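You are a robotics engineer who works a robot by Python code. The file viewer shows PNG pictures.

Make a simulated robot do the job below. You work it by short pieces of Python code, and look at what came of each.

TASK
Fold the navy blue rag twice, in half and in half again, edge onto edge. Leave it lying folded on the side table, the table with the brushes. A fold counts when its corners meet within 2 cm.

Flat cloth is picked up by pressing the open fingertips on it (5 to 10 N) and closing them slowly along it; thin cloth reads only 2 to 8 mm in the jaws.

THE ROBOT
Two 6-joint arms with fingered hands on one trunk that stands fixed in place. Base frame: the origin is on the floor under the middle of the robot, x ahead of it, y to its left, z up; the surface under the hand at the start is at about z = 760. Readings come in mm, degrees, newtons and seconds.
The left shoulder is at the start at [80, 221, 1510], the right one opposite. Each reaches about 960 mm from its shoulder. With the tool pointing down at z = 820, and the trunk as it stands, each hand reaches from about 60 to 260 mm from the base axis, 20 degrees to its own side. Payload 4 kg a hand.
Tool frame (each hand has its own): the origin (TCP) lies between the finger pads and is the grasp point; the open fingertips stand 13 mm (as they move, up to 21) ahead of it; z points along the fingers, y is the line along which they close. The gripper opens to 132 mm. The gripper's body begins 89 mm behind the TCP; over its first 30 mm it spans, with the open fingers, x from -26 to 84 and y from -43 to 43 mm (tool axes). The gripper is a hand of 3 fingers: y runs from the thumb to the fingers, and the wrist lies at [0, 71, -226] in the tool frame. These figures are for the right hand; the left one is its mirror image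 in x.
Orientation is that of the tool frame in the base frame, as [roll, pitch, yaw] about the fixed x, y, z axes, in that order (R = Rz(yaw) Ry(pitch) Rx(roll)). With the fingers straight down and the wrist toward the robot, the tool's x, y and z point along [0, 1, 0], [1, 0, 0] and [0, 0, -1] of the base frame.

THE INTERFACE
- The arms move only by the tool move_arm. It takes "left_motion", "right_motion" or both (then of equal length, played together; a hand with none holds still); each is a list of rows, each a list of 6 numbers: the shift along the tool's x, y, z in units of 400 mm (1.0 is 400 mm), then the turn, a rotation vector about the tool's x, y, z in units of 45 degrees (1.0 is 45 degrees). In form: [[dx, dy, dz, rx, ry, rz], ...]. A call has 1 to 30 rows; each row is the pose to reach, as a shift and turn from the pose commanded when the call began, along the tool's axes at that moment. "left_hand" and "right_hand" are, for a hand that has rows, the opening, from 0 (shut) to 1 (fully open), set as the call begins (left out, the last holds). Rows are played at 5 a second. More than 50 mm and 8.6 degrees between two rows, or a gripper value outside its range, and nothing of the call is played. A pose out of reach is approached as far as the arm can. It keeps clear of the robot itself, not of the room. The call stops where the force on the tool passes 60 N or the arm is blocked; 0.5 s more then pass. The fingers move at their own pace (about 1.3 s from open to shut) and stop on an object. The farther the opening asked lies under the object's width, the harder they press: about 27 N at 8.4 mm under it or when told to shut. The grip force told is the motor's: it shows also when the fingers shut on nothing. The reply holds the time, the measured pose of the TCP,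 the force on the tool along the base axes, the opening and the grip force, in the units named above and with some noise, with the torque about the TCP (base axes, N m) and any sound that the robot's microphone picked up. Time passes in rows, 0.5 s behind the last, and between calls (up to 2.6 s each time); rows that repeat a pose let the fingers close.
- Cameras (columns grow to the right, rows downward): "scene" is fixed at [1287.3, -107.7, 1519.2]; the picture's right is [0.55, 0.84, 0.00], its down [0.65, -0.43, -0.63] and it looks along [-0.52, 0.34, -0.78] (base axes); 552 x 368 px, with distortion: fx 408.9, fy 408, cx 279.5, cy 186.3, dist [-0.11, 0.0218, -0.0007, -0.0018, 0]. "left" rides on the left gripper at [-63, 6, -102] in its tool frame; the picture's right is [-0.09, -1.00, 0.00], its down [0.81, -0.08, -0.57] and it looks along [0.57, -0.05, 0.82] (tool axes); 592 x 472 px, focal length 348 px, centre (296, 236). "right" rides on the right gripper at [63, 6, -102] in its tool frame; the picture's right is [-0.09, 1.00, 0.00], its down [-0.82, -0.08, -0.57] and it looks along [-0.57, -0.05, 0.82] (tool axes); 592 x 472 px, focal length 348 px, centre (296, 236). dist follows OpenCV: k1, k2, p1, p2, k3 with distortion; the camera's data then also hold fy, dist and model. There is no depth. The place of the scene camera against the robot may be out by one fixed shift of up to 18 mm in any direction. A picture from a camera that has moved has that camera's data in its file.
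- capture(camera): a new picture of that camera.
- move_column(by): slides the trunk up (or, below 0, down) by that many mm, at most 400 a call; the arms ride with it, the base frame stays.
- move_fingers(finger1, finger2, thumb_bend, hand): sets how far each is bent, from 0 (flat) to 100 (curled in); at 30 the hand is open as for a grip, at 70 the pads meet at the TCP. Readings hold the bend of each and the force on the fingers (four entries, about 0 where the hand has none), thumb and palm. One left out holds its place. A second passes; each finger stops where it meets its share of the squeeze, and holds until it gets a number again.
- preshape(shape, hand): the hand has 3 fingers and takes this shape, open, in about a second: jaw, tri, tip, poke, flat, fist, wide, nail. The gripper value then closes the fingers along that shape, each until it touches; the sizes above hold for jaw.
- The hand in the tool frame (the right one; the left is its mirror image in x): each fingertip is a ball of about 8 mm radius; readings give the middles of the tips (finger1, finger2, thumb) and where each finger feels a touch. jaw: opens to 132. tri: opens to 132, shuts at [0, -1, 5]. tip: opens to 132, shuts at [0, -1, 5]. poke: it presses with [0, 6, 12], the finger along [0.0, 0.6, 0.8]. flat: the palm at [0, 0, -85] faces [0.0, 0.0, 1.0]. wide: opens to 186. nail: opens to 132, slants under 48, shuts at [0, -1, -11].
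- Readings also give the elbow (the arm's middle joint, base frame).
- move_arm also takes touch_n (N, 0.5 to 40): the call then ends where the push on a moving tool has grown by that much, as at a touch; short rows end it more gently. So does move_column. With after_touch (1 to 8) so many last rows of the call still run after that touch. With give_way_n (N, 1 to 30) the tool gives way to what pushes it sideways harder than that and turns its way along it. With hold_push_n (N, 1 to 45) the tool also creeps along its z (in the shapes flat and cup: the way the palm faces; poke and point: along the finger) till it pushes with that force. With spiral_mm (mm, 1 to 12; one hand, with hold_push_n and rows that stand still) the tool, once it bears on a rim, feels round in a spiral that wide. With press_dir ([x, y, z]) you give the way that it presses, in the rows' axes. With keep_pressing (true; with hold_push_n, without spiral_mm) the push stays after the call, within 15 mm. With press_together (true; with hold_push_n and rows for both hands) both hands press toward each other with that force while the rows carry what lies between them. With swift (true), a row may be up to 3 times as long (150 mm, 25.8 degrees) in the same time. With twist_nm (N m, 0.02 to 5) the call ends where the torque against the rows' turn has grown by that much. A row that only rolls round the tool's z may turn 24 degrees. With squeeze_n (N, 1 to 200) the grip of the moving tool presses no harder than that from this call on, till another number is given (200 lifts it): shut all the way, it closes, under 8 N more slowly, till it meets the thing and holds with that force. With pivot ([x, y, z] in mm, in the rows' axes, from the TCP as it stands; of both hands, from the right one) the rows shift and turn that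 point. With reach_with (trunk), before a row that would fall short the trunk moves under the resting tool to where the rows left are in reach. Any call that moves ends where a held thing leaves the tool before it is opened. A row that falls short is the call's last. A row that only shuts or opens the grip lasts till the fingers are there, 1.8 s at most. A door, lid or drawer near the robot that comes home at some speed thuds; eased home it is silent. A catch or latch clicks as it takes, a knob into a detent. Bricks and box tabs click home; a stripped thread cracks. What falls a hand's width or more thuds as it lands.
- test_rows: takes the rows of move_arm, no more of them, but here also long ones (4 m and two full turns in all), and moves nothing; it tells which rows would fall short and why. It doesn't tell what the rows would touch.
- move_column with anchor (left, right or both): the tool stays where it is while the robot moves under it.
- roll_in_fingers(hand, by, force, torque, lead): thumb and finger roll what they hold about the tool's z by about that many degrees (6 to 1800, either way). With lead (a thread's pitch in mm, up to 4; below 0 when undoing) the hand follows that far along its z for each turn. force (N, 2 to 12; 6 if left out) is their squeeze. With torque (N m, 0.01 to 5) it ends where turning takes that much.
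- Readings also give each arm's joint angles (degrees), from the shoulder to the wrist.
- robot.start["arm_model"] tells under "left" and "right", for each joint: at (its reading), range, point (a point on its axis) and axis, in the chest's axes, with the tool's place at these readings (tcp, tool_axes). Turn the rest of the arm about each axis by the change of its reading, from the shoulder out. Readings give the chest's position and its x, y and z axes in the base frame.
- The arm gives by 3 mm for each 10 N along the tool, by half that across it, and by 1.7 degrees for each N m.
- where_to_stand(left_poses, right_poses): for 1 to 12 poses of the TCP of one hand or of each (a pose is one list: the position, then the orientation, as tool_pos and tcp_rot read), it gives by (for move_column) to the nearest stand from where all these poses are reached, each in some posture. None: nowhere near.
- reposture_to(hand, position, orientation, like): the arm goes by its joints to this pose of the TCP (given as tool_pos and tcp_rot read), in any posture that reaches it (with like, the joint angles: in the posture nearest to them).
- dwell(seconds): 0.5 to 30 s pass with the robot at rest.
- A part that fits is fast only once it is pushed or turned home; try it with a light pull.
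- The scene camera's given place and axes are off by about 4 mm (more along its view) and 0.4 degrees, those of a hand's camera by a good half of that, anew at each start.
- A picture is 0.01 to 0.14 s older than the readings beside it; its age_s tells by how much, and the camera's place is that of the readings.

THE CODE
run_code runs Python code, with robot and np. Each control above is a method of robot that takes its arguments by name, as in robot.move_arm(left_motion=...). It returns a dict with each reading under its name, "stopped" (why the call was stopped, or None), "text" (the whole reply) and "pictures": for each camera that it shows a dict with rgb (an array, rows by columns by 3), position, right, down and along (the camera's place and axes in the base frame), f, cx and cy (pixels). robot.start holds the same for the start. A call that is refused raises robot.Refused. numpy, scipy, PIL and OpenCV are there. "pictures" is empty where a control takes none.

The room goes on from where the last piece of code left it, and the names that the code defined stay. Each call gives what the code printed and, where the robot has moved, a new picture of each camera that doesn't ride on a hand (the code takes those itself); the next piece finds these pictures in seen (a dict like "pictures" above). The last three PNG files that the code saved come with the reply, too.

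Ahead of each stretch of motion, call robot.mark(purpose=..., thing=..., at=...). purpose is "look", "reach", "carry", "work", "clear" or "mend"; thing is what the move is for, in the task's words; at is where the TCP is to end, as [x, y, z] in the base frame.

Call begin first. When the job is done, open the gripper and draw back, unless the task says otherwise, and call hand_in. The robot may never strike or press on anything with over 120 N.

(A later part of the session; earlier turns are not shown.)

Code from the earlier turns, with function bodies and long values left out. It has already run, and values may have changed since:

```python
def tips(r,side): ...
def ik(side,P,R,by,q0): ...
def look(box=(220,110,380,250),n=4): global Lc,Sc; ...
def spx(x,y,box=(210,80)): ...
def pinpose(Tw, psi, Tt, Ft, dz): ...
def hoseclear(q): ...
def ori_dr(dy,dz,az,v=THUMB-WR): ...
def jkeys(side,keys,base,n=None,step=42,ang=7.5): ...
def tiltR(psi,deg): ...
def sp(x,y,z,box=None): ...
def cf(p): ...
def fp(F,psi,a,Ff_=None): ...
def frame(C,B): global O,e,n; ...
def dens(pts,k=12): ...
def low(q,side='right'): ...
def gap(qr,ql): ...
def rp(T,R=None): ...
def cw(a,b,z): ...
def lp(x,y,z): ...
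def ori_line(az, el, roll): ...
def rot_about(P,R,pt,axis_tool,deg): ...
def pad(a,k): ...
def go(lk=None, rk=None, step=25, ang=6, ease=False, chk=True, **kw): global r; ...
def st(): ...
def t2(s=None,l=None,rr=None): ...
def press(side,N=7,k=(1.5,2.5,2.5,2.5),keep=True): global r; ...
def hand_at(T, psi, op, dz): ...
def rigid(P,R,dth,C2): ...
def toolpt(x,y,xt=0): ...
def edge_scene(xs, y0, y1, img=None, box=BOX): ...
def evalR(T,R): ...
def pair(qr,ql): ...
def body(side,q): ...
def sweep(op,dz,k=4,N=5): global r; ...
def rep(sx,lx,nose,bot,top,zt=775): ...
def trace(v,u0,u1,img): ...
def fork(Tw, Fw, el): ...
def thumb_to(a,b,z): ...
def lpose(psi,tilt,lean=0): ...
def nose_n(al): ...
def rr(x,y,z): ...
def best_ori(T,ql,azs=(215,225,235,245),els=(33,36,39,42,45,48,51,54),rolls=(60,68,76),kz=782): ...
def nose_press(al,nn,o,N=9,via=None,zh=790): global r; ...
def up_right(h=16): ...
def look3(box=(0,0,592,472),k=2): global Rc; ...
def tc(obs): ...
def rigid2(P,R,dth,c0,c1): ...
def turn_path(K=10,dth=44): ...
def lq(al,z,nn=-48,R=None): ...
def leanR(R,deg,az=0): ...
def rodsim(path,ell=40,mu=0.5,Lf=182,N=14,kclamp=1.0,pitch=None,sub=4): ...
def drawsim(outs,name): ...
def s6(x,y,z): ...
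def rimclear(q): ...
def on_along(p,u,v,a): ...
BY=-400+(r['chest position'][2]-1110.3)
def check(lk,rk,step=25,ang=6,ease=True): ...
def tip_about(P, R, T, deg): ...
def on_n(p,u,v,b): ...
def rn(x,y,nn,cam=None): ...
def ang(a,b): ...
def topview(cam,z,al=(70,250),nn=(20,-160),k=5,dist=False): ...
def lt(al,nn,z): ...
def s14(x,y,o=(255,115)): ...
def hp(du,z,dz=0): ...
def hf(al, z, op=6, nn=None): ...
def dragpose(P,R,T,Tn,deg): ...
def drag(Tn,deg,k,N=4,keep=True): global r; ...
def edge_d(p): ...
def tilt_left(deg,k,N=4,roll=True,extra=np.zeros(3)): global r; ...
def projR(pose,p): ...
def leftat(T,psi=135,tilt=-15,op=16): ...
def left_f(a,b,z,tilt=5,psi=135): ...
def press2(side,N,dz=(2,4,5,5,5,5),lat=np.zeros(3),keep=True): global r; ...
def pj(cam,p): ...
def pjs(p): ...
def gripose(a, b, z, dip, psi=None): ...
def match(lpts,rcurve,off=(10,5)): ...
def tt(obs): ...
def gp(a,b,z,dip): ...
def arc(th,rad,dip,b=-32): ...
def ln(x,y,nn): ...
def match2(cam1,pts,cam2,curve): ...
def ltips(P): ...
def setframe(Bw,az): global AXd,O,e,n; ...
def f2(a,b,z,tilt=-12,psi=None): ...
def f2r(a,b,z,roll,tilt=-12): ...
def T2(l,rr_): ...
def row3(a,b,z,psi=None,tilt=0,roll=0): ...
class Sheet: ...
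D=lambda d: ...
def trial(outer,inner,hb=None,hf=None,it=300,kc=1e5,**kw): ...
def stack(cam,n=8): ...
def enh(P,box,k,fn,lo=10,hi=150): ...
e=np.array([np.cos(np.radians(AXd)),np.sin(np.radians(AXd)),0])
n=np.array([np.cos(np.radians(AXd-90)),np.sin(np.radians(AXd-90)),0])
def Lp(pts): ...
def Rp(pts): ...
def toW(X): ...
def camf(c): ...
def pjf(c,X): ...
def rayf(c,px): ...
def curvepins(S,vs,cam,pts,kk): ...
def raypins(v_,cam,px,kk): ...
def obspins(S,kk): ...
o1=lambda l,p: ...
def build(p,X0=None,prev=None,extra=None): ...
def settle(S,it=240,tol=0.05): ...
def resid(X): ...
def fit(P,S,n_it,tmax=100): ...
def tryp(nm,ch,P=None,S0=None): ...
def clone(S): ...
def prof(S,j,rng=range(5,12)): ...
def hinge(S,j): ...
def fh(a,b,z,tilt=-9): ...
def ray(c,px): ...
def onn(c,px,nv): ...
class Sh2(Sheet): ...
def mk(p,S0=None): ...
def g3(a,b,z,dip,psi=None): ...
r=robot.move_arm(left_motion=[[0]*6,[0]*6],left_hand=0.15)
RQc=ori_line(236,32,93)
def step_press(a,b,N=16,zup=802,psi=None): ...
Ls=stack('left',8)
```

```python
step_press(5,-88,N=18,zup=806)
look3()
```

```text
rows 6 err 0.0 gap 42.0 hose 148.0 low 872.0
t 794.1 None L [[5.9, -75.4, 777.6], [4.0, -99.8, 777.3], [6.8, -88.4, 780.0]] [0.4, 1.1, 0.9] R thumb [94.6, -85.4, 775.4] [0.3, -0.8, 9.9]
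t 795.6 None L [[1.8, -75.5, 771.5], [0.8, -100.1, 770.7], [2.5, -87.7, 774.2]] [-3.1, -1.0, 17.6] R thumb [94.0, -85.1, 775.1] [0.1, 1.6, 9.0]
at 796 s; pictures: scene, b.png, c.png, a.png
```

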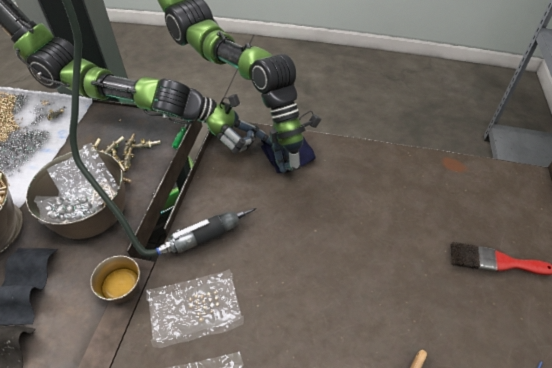

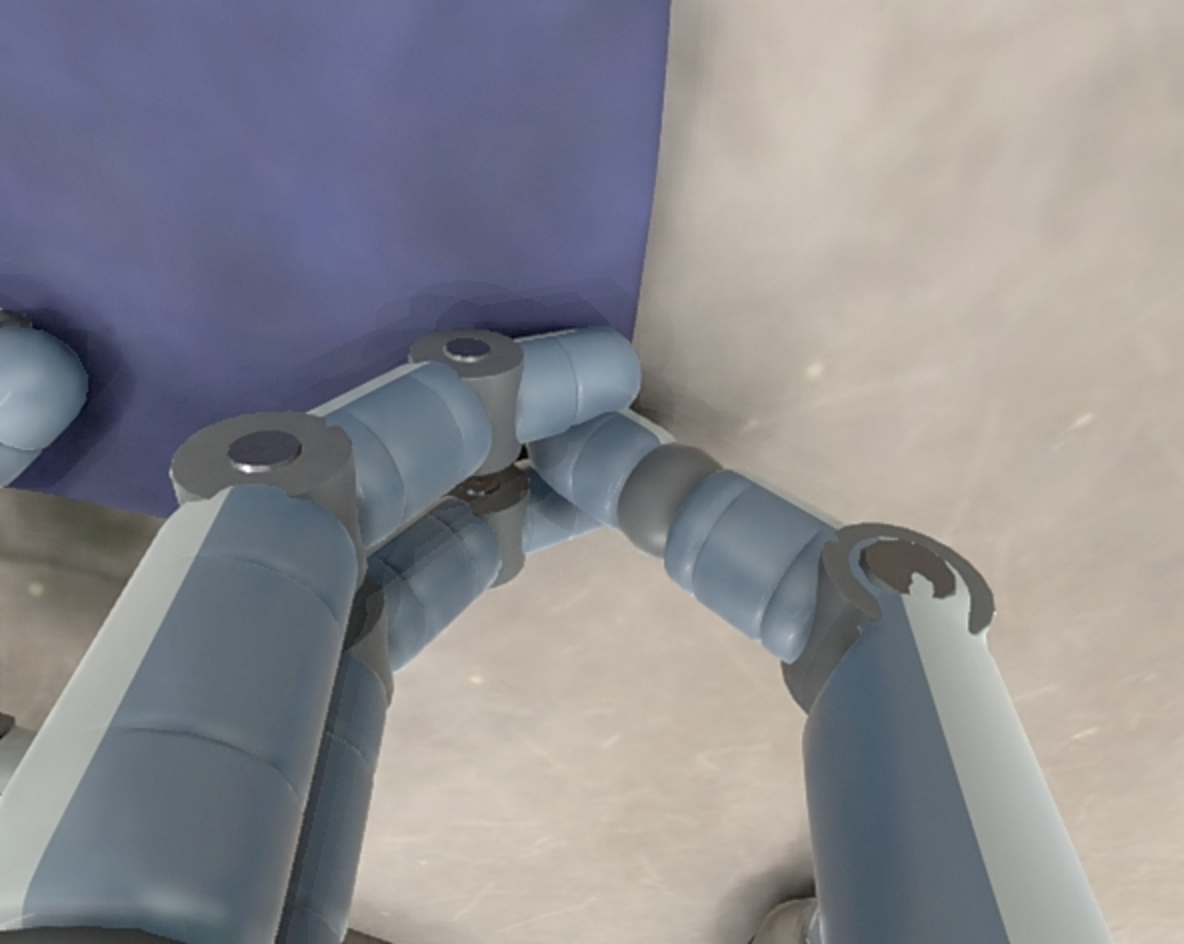

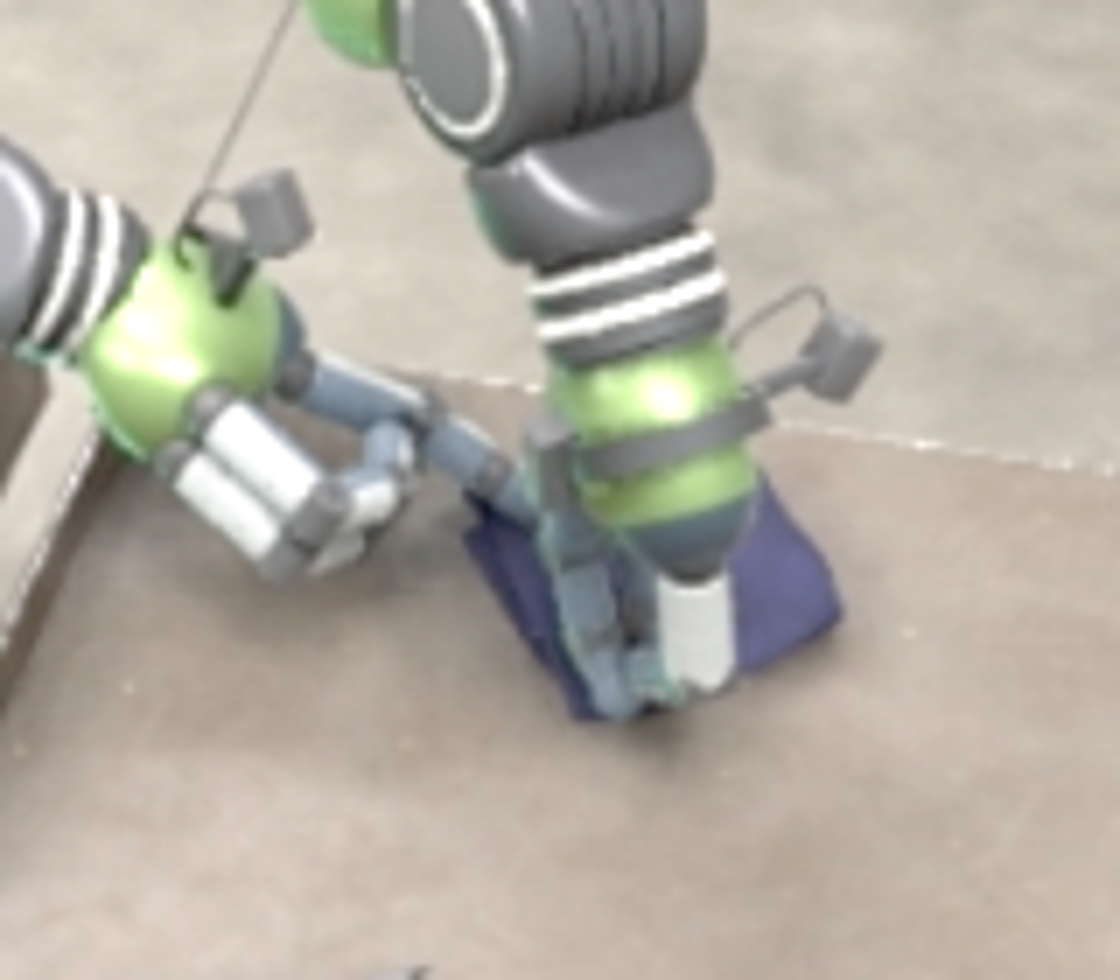

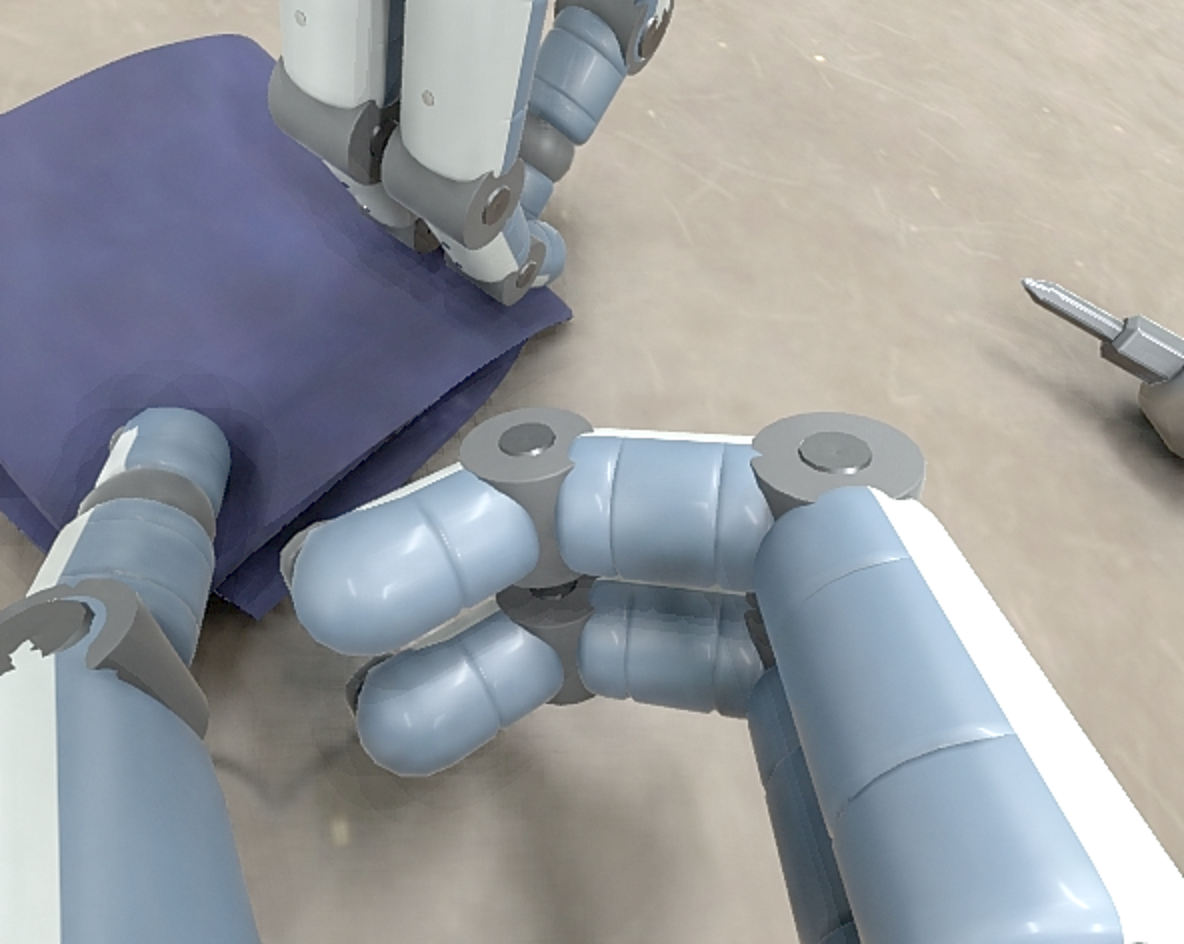

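```python
print('junction',rr(572,318,768),cf(sp(570,714,768)))
print('flap hem',[rr(x,y,772).tolist() for x,y in ((217,578),(280,530),(350,470),(420,410),(500,358))])
print('base hem',[rr(x,y,763).tolist() for x,y in ((259,617),(400,482),(465,425),(510,365))])
print('L hem',[lp(x,y,770).tolist() for x,y in ((10,489),(165,517))])
print('nose free', t2(s=(845,612),rr=(262+9,48+3)), t2(s=(830,565),rr=(228+9,35+3)))
Rs=stack('right',8); enh(Rs,(90,130,300,320),6,'a.png',10,170)
```

```text
junction [   9.3 -114.9  768. ] [   3.8 -115.5  768. ]
flap hem [[106.6, -104.4, 772.0], [93.7, -105.8, 772.0], [76.6, -106.4, 772.0], [57.0, -107.2, 772.0], [34.5, -111.0, 772.0]]
base hem [[106.3, -111.6, 763.0], [69.0, -112.1, 763.0], [48.8, -113.3, 763.0], [28.2, -110.6, 763.0]]
L hem [[112.7, -113.4, 770.0], [85.0, -117.6, 770.0]]
nose free ([-0.8, -9.2, 776.7], 1.0) ([11.5, -10.7, 787.0], 1.3)
at 796 s; pictures: a.png
```

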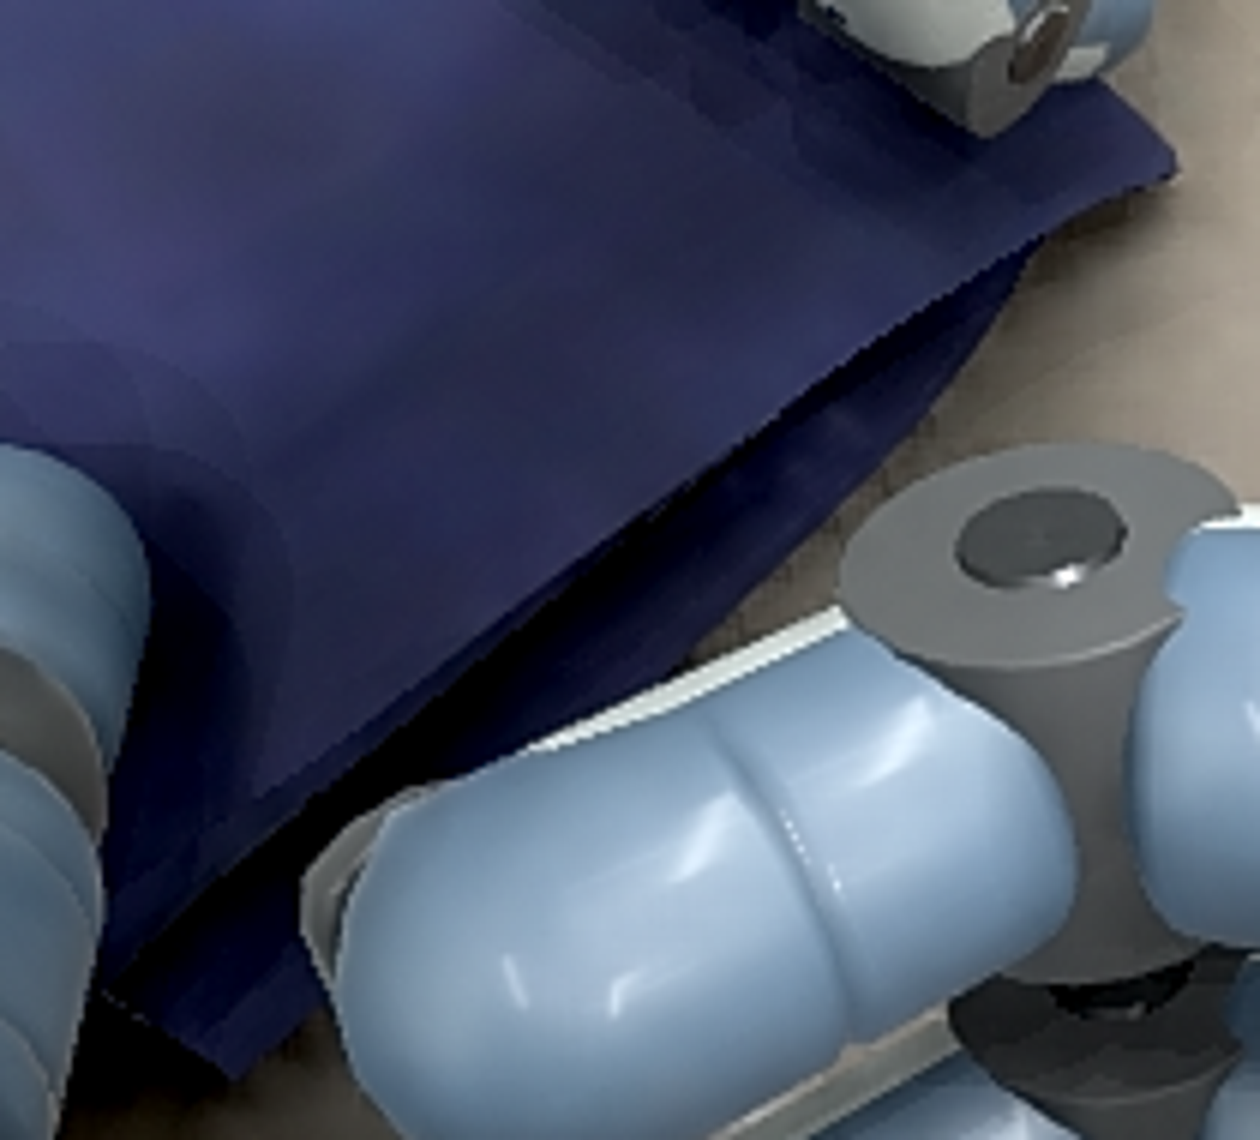

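```python
ql=np.array(r['left_joint angles']); qr=np.array(r['right_joint angles'])
for a,b in ((108,-100),(94,-101),(80,-102),(66,-103),(54,-104)):
    for z in (775,792):
        q,_e=ik('right',*rp(cw(a,b,z),RQc),BY,qr); print(a,b,z,round(_e,1),pair(q,ql)[:4:1],low(q),rimclear(q),hoseclear(q)[0])
```

```text
108 -100 775 0.0 (35, 'cam', [613.0, 214.0, 899.0], 'fa5') 862 36 147
108 -100 792 0.0 (22, 'cam', [613.0, 214.0, 916.0], 'fa5') 862 49 142
94 -101 775 0.0 (35, 'thumb', [664.0, 282.0, 775.0], 'fing2') 868 41 139
94 -101 792 0.0 (27, 'cam', [627.0, 212.0, 916.0], 'fa6') 868 54 134
80 -102 775 0.0 (24, 'thumb', [678.0, 279.0, 775.0], 'fing2') 875 46 130
80 -102 792 0.0 (16, 'thumb', [678.0, 279.0, 792.0], 'fing2') 875 59 125
66 -103 775 0.0 (15, 'thumb', [691.0, 276.0, 775.0], 'fing2') 881 52 121
66 -103 792 0.0 (4, 'thumb', [691.0, 276.0, 792.0], 'fing2') 882 64 116
54 -104 775 0.0 (9, 'thumb', [703.0, 274.0, 775.0], 'fing2') 886 55 113
54 -104 792 0.0 (-4, 'thumb', [703.0, 274.0, 792.0], 'fing2') 889 69 108
at 796 s; pictures: none, as the robot has not moved
```

```python
def dab(a,b,R,N=10,zup=792,keep=True,chk=True):
    T=cf(tips(r,'right')[2])
    rk=[rp(cw(T[0],T[1],zup-2),R),rp(cw((T[0]+a)/2,(T[1]+b)/2,zup+2),R),rp(cw(a,b,zup-1),R)]
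    robot.mark(purpose='work',thing='navy blue rag',at=rp(cw(a,b,775),R)[0].round().tolist())
    if go(None,rk,step=12,ease=False,chk=chk):
        z=cf(tips(r,'right')[2])[2]; d=max(z-776,3); T=cf(tips(r,'right')[2])
        press2('right',N,dz=(d/2,d,d+1,d+1),lat=(a-T[0])*e+(b-T[1])*n,keep=keep)
dab(106,-100,RQc,zup=796)
look3()
```

```text
rows 4 err 0.0 gap 15.0 hose 140.0 low 863.0
t 796.9 None L [[1.9, -76.1, 771.9], [1.0, -100.7, 771.1], [2.7, -88.2, 774.6]] [-1.7, 0.1, 16.1] R thumb [106.1, -101.0, 790.4] [0.9, 0.0, -0.4]
t 798.0 None L [[2.1, -76.2, 771.9], [1.2, -100.8, 771.1], [2.9, -88.3, 774.6]] [0.3, 0.9, 16.1] R thumb [105.4, -99.8, 774.6] [-1.4, -1.7, 12.4]
at 798 s; pictures: scene, b.png, c.png, a.png
```

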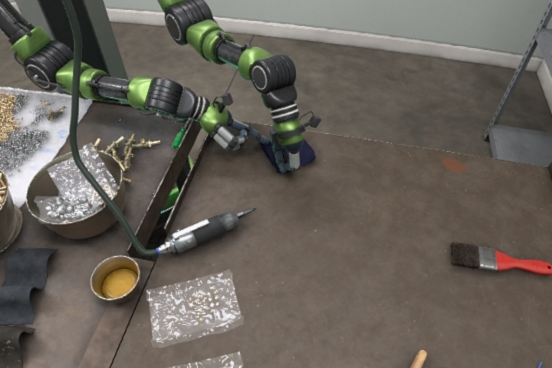

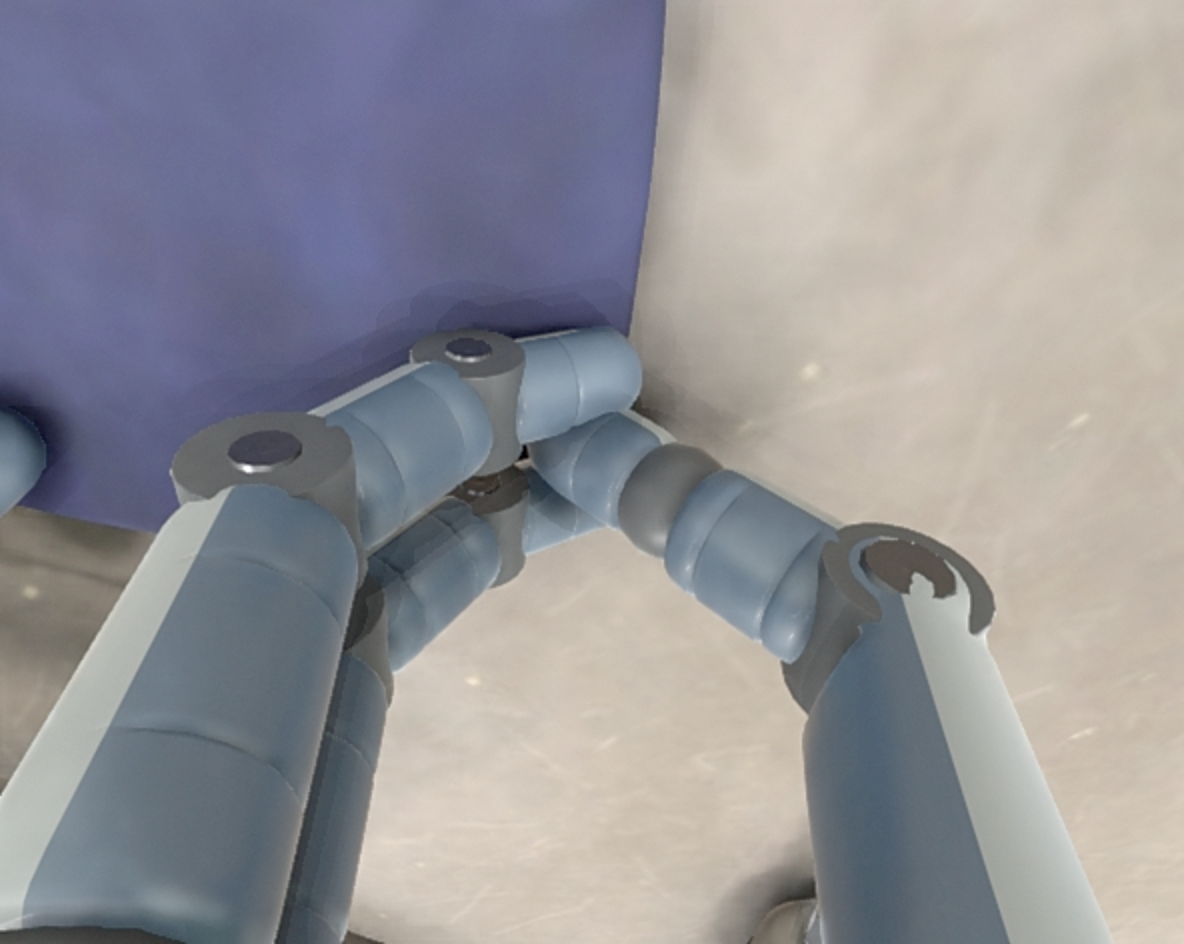

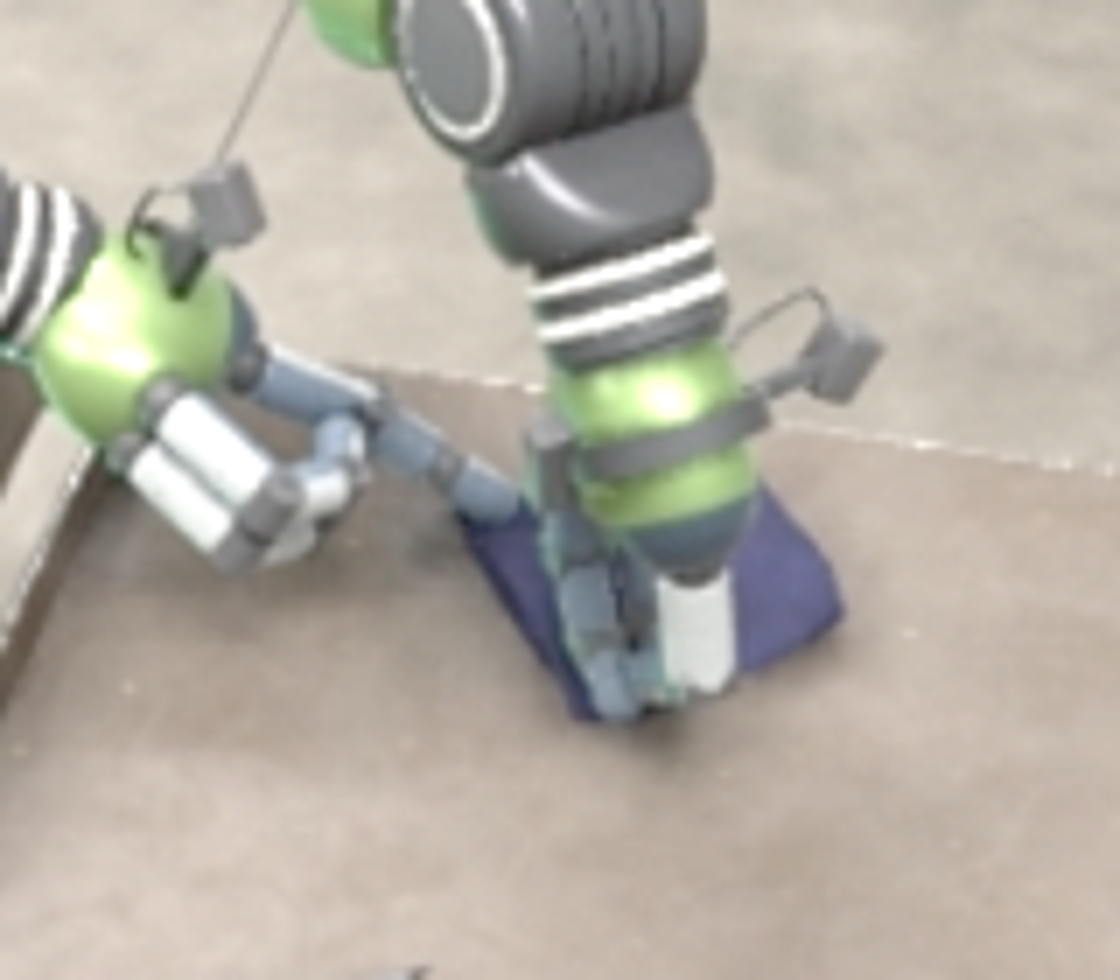

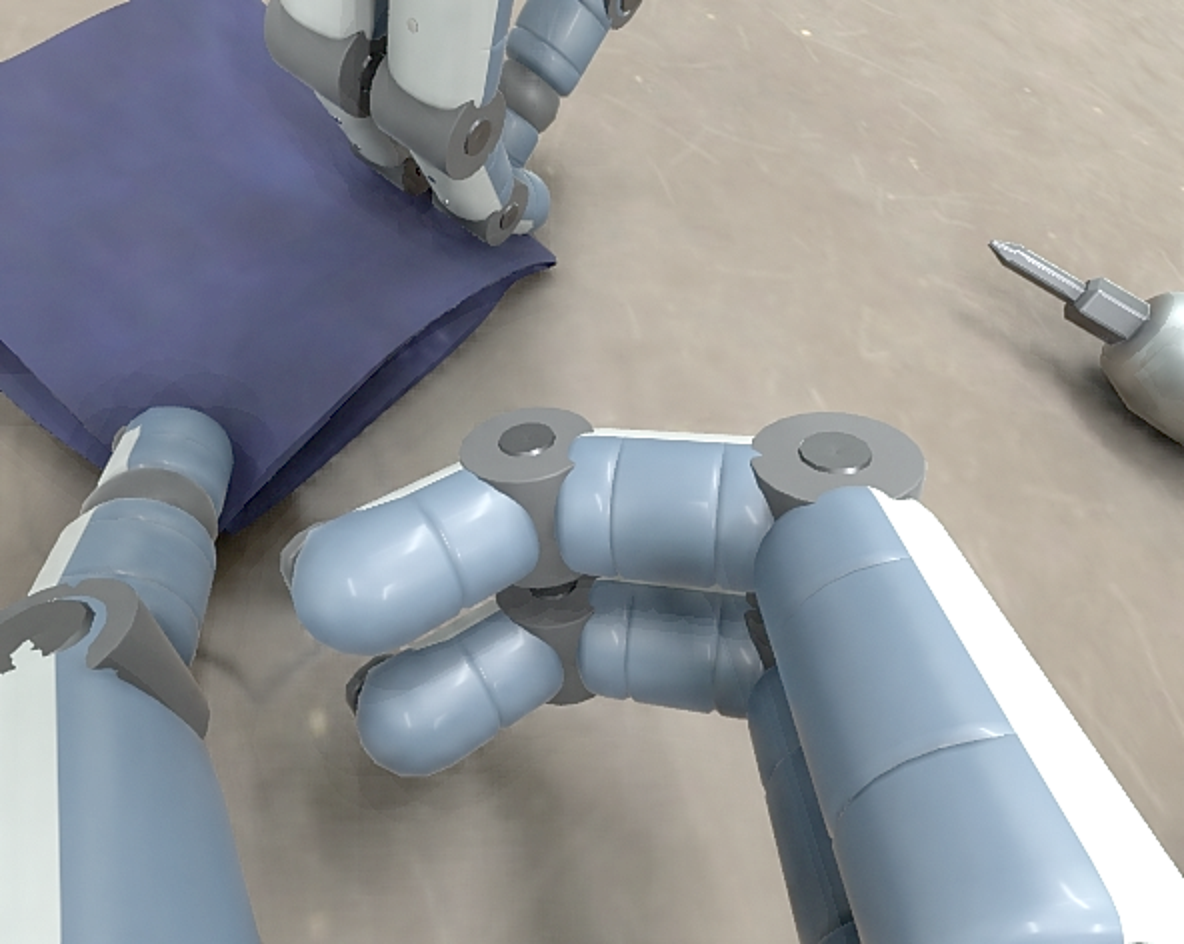

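```python
print('flap hem R',[rr(x,y,770).tolist() for x,y in ((225,520),(290,455),(350,393),(420,330),(500,283))])
print('base hem R',[rr(x,y,763).tolist() for x,y in ((232,532),(320,467),(420,382),(480,325))])
print('L hem',[lp(x,y,z).tolist() for z in (768,774,780) for x,y in ((20,508),(155,532))])
```

```text
flap hem R [[110.1, -110.3, 770.0], [93.1, -108.7, 770.0], [74.7, -106.6, 770.0], [51.8, -105.6, 770.0], [27.1, -109.4, 770.0]]
base hem R [[109.8, -109.7, 763.0], [89.0, -111.5, 763.0], [58.8, -111.9, 763.0], [35.9, -111.0, 763.0]]
L hem [[112.0, -118.4, 768.0], [87.2, -122.3, 768.0], [106.3, -113.3, 774.0], [82.8, -116.9, 774.0], [100.5, -108.1, 780.0], [78.5, -111.6, 780.0]]
at 798 s; pictures: none, as the robot has not moved
```

```python
dab(94,-105,RQc,zup=794)
dab(80,-105,RQc,zup=793)
look3()
```

```text
rows 3 err 0.0 gap 22.0 hose 131.0 low 863.0
t 799.1 None L [[1.7, -76.1, 771.7], [0.8, -100.7, 770.9], [2.5, -88.3, 774.4]] [0.3, 0.0, 18.5] R thumb [91.9, -104.8, 783.0] [0.0, 0.3, 0.2]
t 800.2 None L [[1.8, -76.1, 771.7], [0.9, -100.7, 770.9], [2.6, -88.3, 774.4]] [1.1, 0.2, 17.6] R thumb [92.4, -104.0, 775.2] [-0.3, -0.6, 11.5]
rows 3 err 0.0 gap 17.0 hose 124.0 low 867.0
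t 801.4 None L [[1.7, -76.1, 771.7], [0.8, -100.7, 770.9], [2.5, -88.3, 774.4]] [0.0, -1.5, 17.9] R thumb [80.2, -106.9, 783.4] [-0.2, 0.1, 0.0]
t 802.3 None L [[1.9, -76.2, 771.7], [1.0, -100.8, 770.9], [2.7, -88.3, 774.4]] [1.2, -0.3, 17.2] R thumb [79.4, -105.3, 774.5] [-1.1, -1.5, 12.2]
at 802 s; pictures: scene, b.png, c.png, a.png
```

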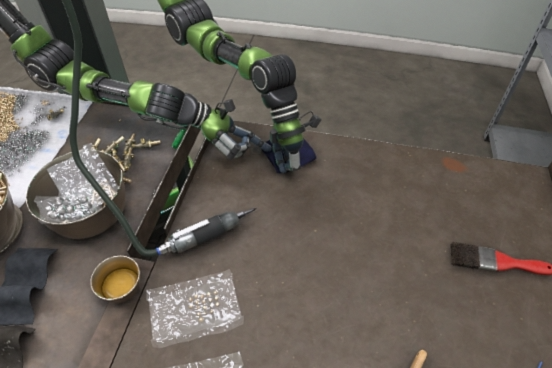

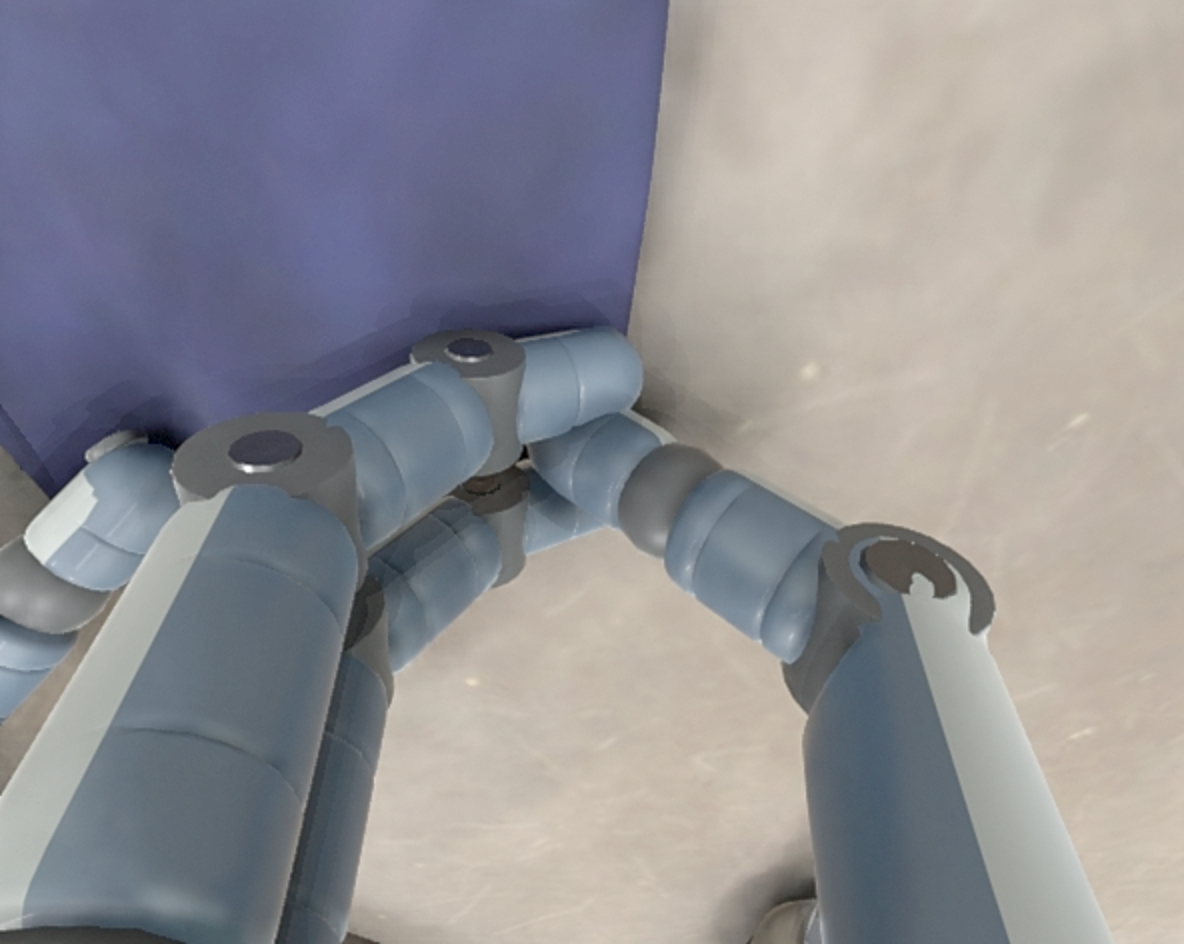

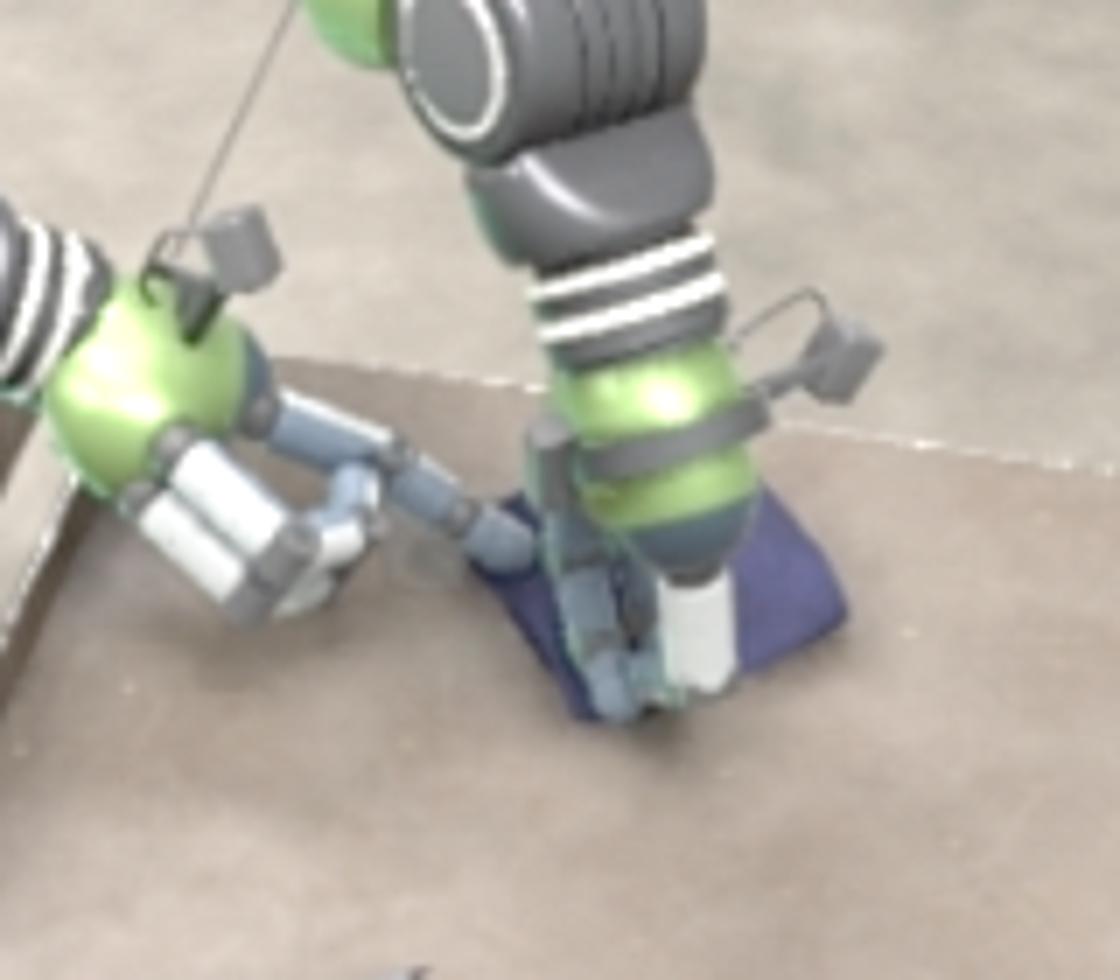

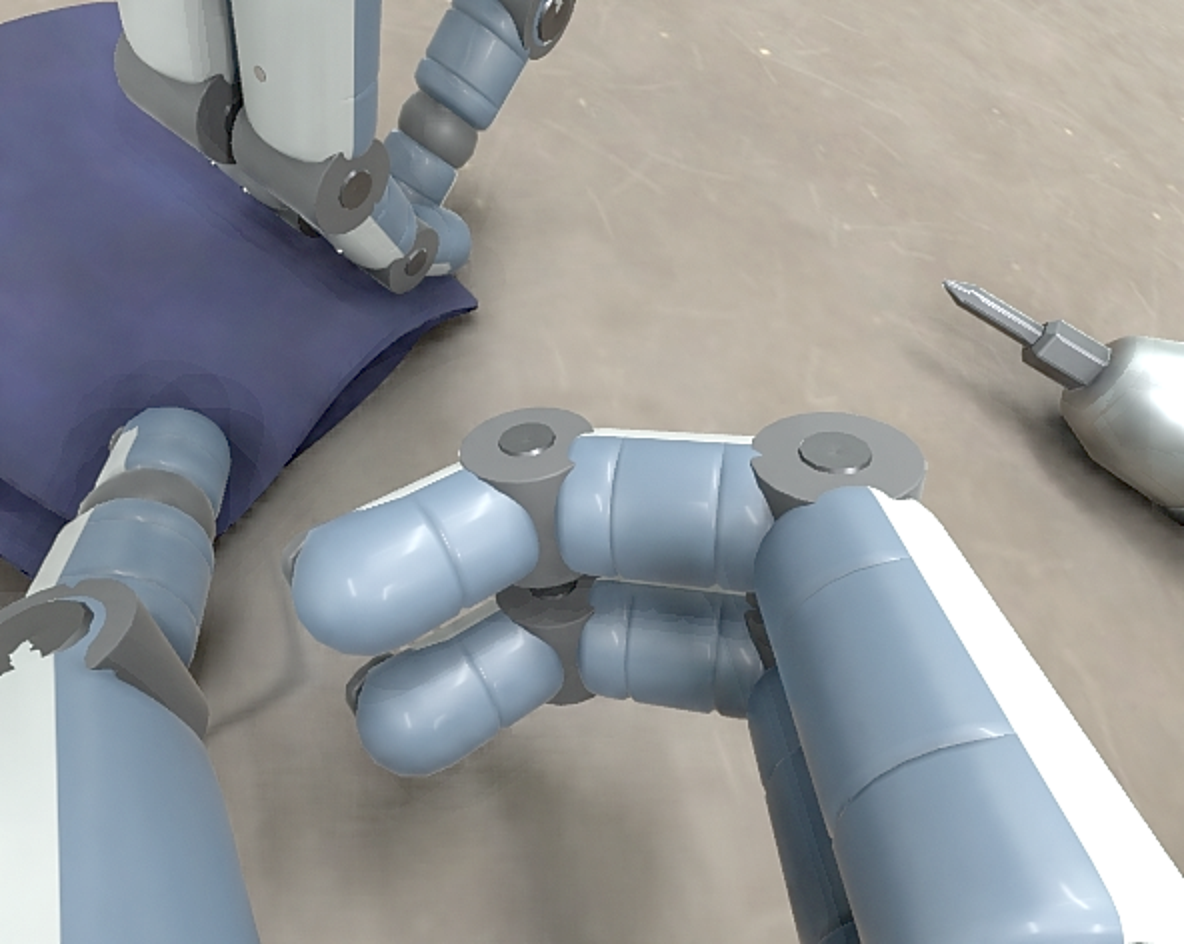

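```python
lk=[row3(3,-84,800),row3(20,-55,838,tilt=-8),gripose(80,-30,852,68),gripose(122,-28,850,60)]
_=check(lk,None,step=24)
```

```text
[2.0, -88.0, 781.0] [81.0, -104.0, 775.0] 0.0 0.0 (34, 'thumb') low 873 rim 44 hose 129 kn 796
[2.0, -85.0, 797.0] [81.0, -104.0, 775.0] 0.0 0.0 (44, 'thumb') low 873 rim 44 hose 129 kn 796
[5.0, -78.0, 815.0] [81.0, -104.0, 775.0] 0.0 0.0 (51, 'thumb') low 873 rim 44 hose 129 kn 796
[13.0, -64.0, 832.0] [81.0, -104.0, 775.0] 0.0 0.0 (59, 'thumb') low 873 rim 44 hose 129 kn 796
[23.0, -52.0, 843.0] [81.0, -104.0, 775.0] 0.0 0.0 (65, 'thumb') low 873 rim 44 hose 129 kn 796
[39.0, -43.0, 849.0] [81.0, -104.0, 775.0] 0.0 0.0 (68, 'thumb') low 873 rim 44 hose 129 kn 796
[60.0, -35.0, 854.0] [81.0, -104.0, 775.0] 0.0 0.0 (71, 'thumb') low 873 rim 44 hose 129 kn 796
[82.0, -30.0, 856.0] [81.0, -104.0, 775.0] 0.0 0.0 (75, 'thumb') low 873 rim 44 hose 129 kn 796
[102.0, -28.0, 856.0] [81.0, -104.0, 775.0] 0.0 0.0 (79, 'thumb') low 873 rim 44 hose 129 kn 796
[118.0, -28.0, 855.0] [81.0, -104.0, 775.0] 0.0 0.0 (83, 'thumb') low 873 rim 44 hose 129 kn 796
[125.0, -28.0, 854.0] [81.0, -104.0, 775.0] 0.0 0.0 (85, 'thumb') low 873 rim 44 hose 129 kn 796
at 802 s; pictures: none, as the robot has not moved
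```

```python
robot.mark(purpose='clear',thing='navy blue rag',at=lk[-1][0].round().tolist())
go(lk,None,step=24,ease=True,left_hand=0.17)
look3()
```

```text
rows 11 err 0.0 gap 36.0 hose 130.0 low 873.0
t 805.5 None L [[143.1, -15.0, 829.0], [143.7, -39.2, 829.4], [109.5, -26.7, 849.6]] [-0.7, -0.3, 0.5] R thumb [79.6, -105.7, 774.2] [-1.4, -1.0, 9.6]
at 806 s; pictures: scene, b.png, c.png, a.png
```

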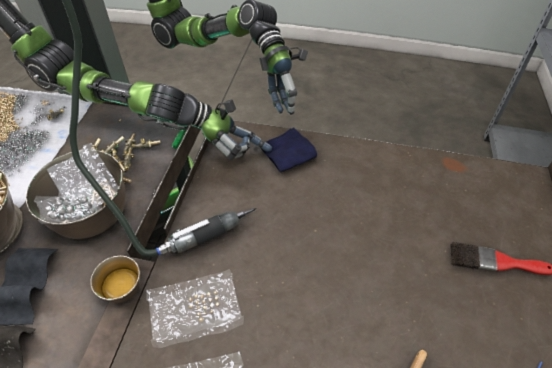

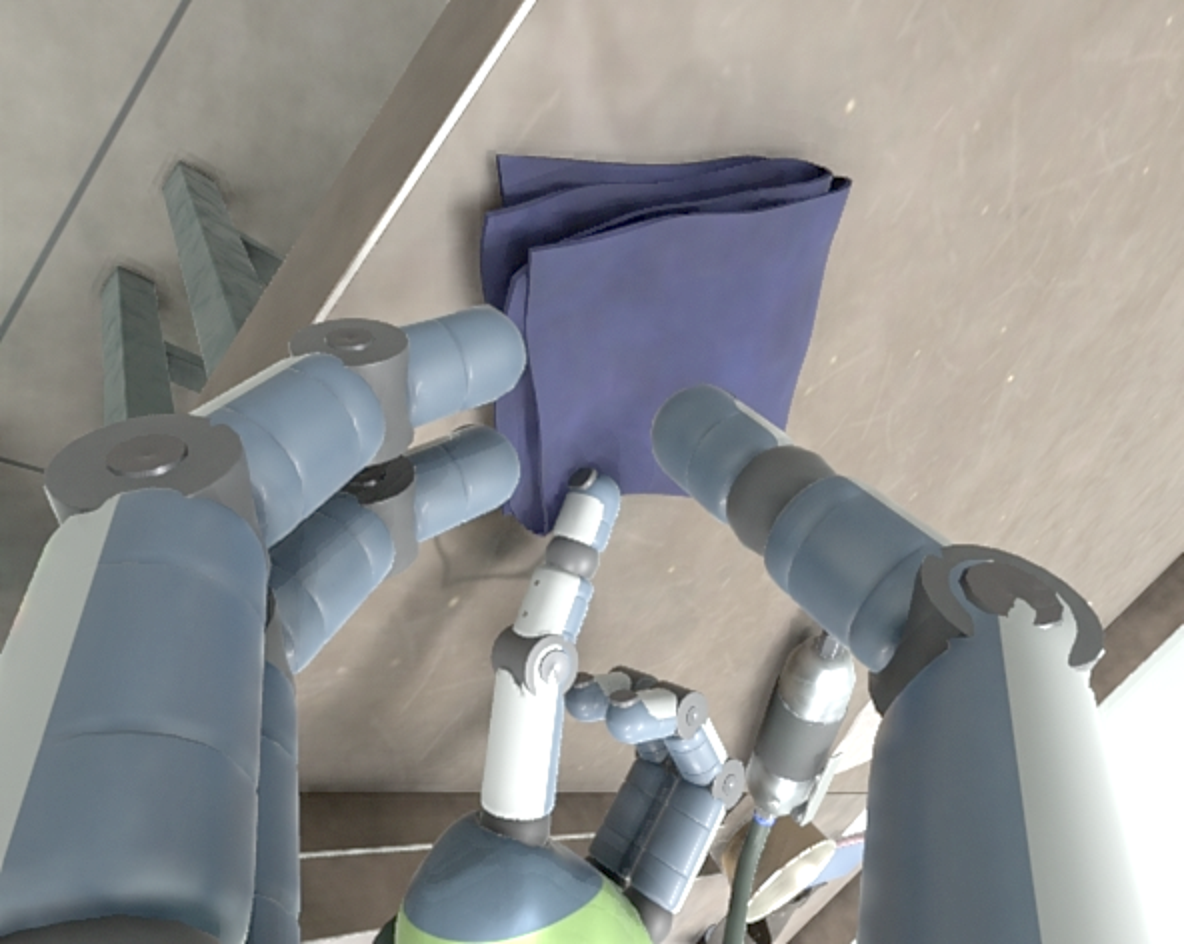

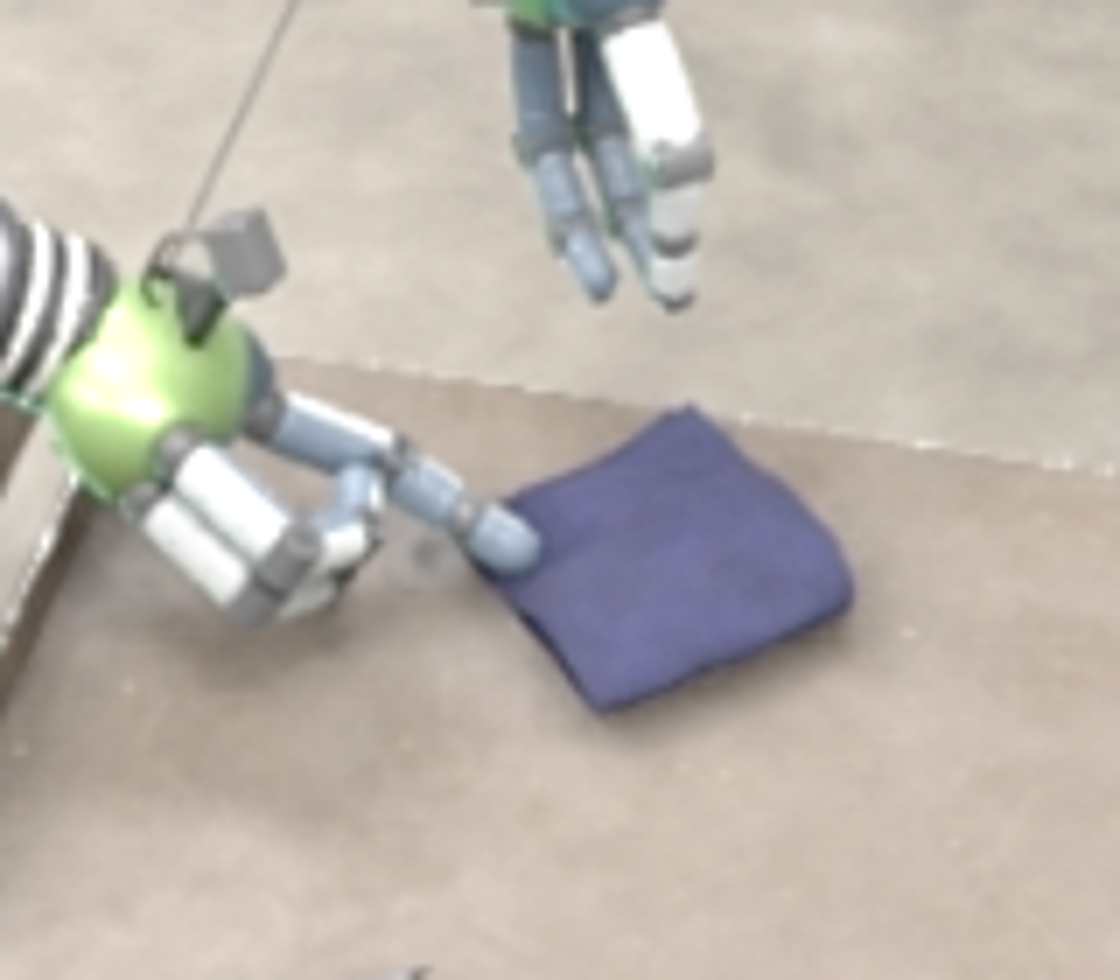

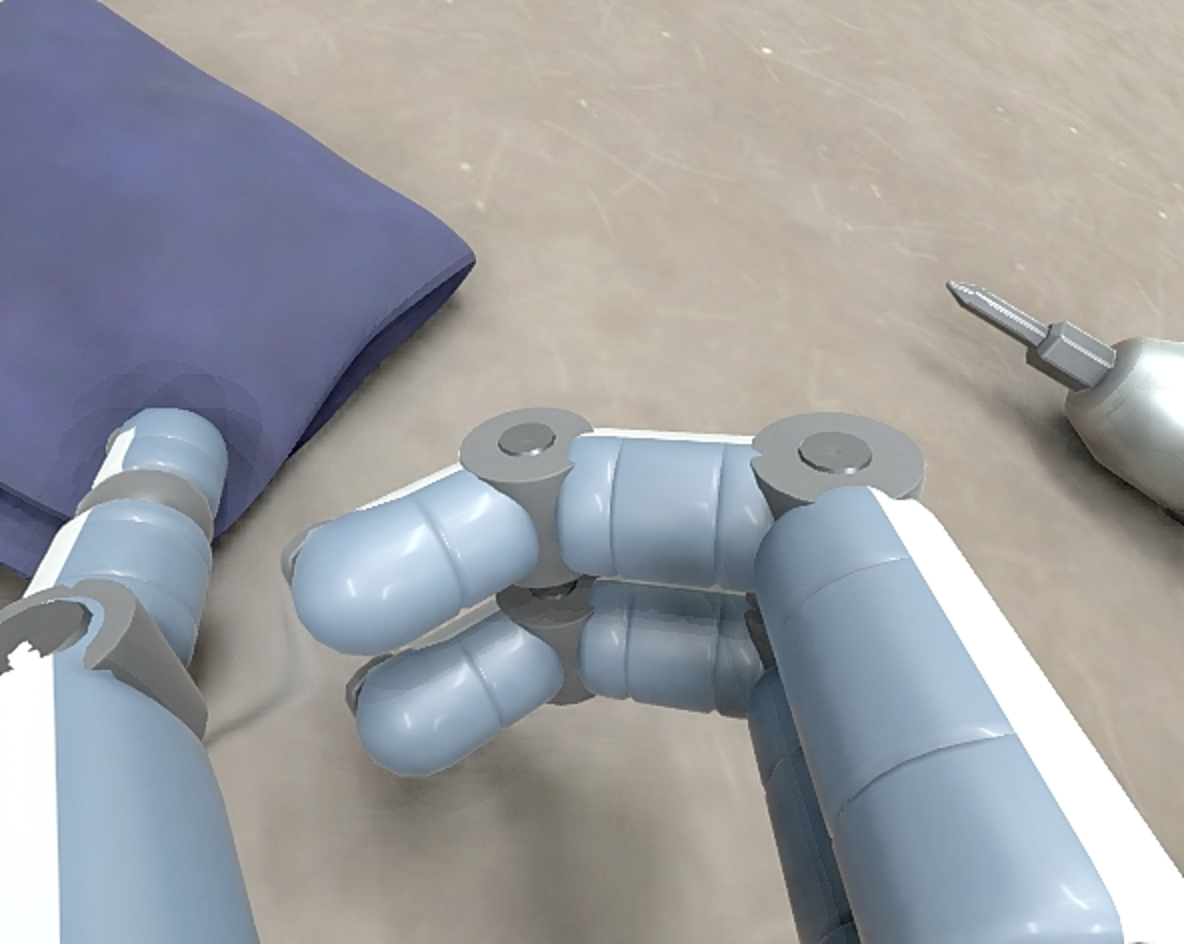

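```python
print('B',lp(497,155,762),'A',lp(486,212,766),lp(486,212,770))
print('C',t2(s=(690,403),l=(529,249)),[lp(529,249,z) for z in (780,790,800)])
print('D',[lp(523,264,z) for z in (770,775,780)])
print('NR',[lp(545,534,z) for z in (770,776)],'NL',lp(504,510,764))
print('nose',t2(s=(853,595),l=(850,181)),'junction',t2(s=(600,712),rr=(475+9,262+3)))
Ls=stack('left',8); enh(Ls,(230,65,440,165),6,'a.png',10,170); enh(Ls,(230,120,320,280),6,'b.png',10,170)
Ss=stack('scene',10); enh(Ss,(255,120,325,180),14,'c.png',10,170)
```

```text
B [110.9  -1.3 762. ] A [115.3 -13.5 766. ] [117.  -12.3 770. ]
C ([111.7, -15.8, 784.7], 1.1) [array([110. , -18.4, 780. ]), array([114.8, -14.8, 790. ]), array([119.7, -11.2, 800. ])]
D [array([106.7, -25.8, 770. ]), array([109. , -23.9, 775. ]), array([111.4, -22. , 780. ])]
NR [array([  94.4, -121.7,  770. ]), array([  97.7, -115.8,  776. ])] NL [ 107.3 -111.5  764. ]
nose ([3.5, -5.4, 778.2], 1.0) junction ([-2.3, -107.8, 770.7], 0.8)
at 806 s; pictures: a.png, b.png, c.png
```

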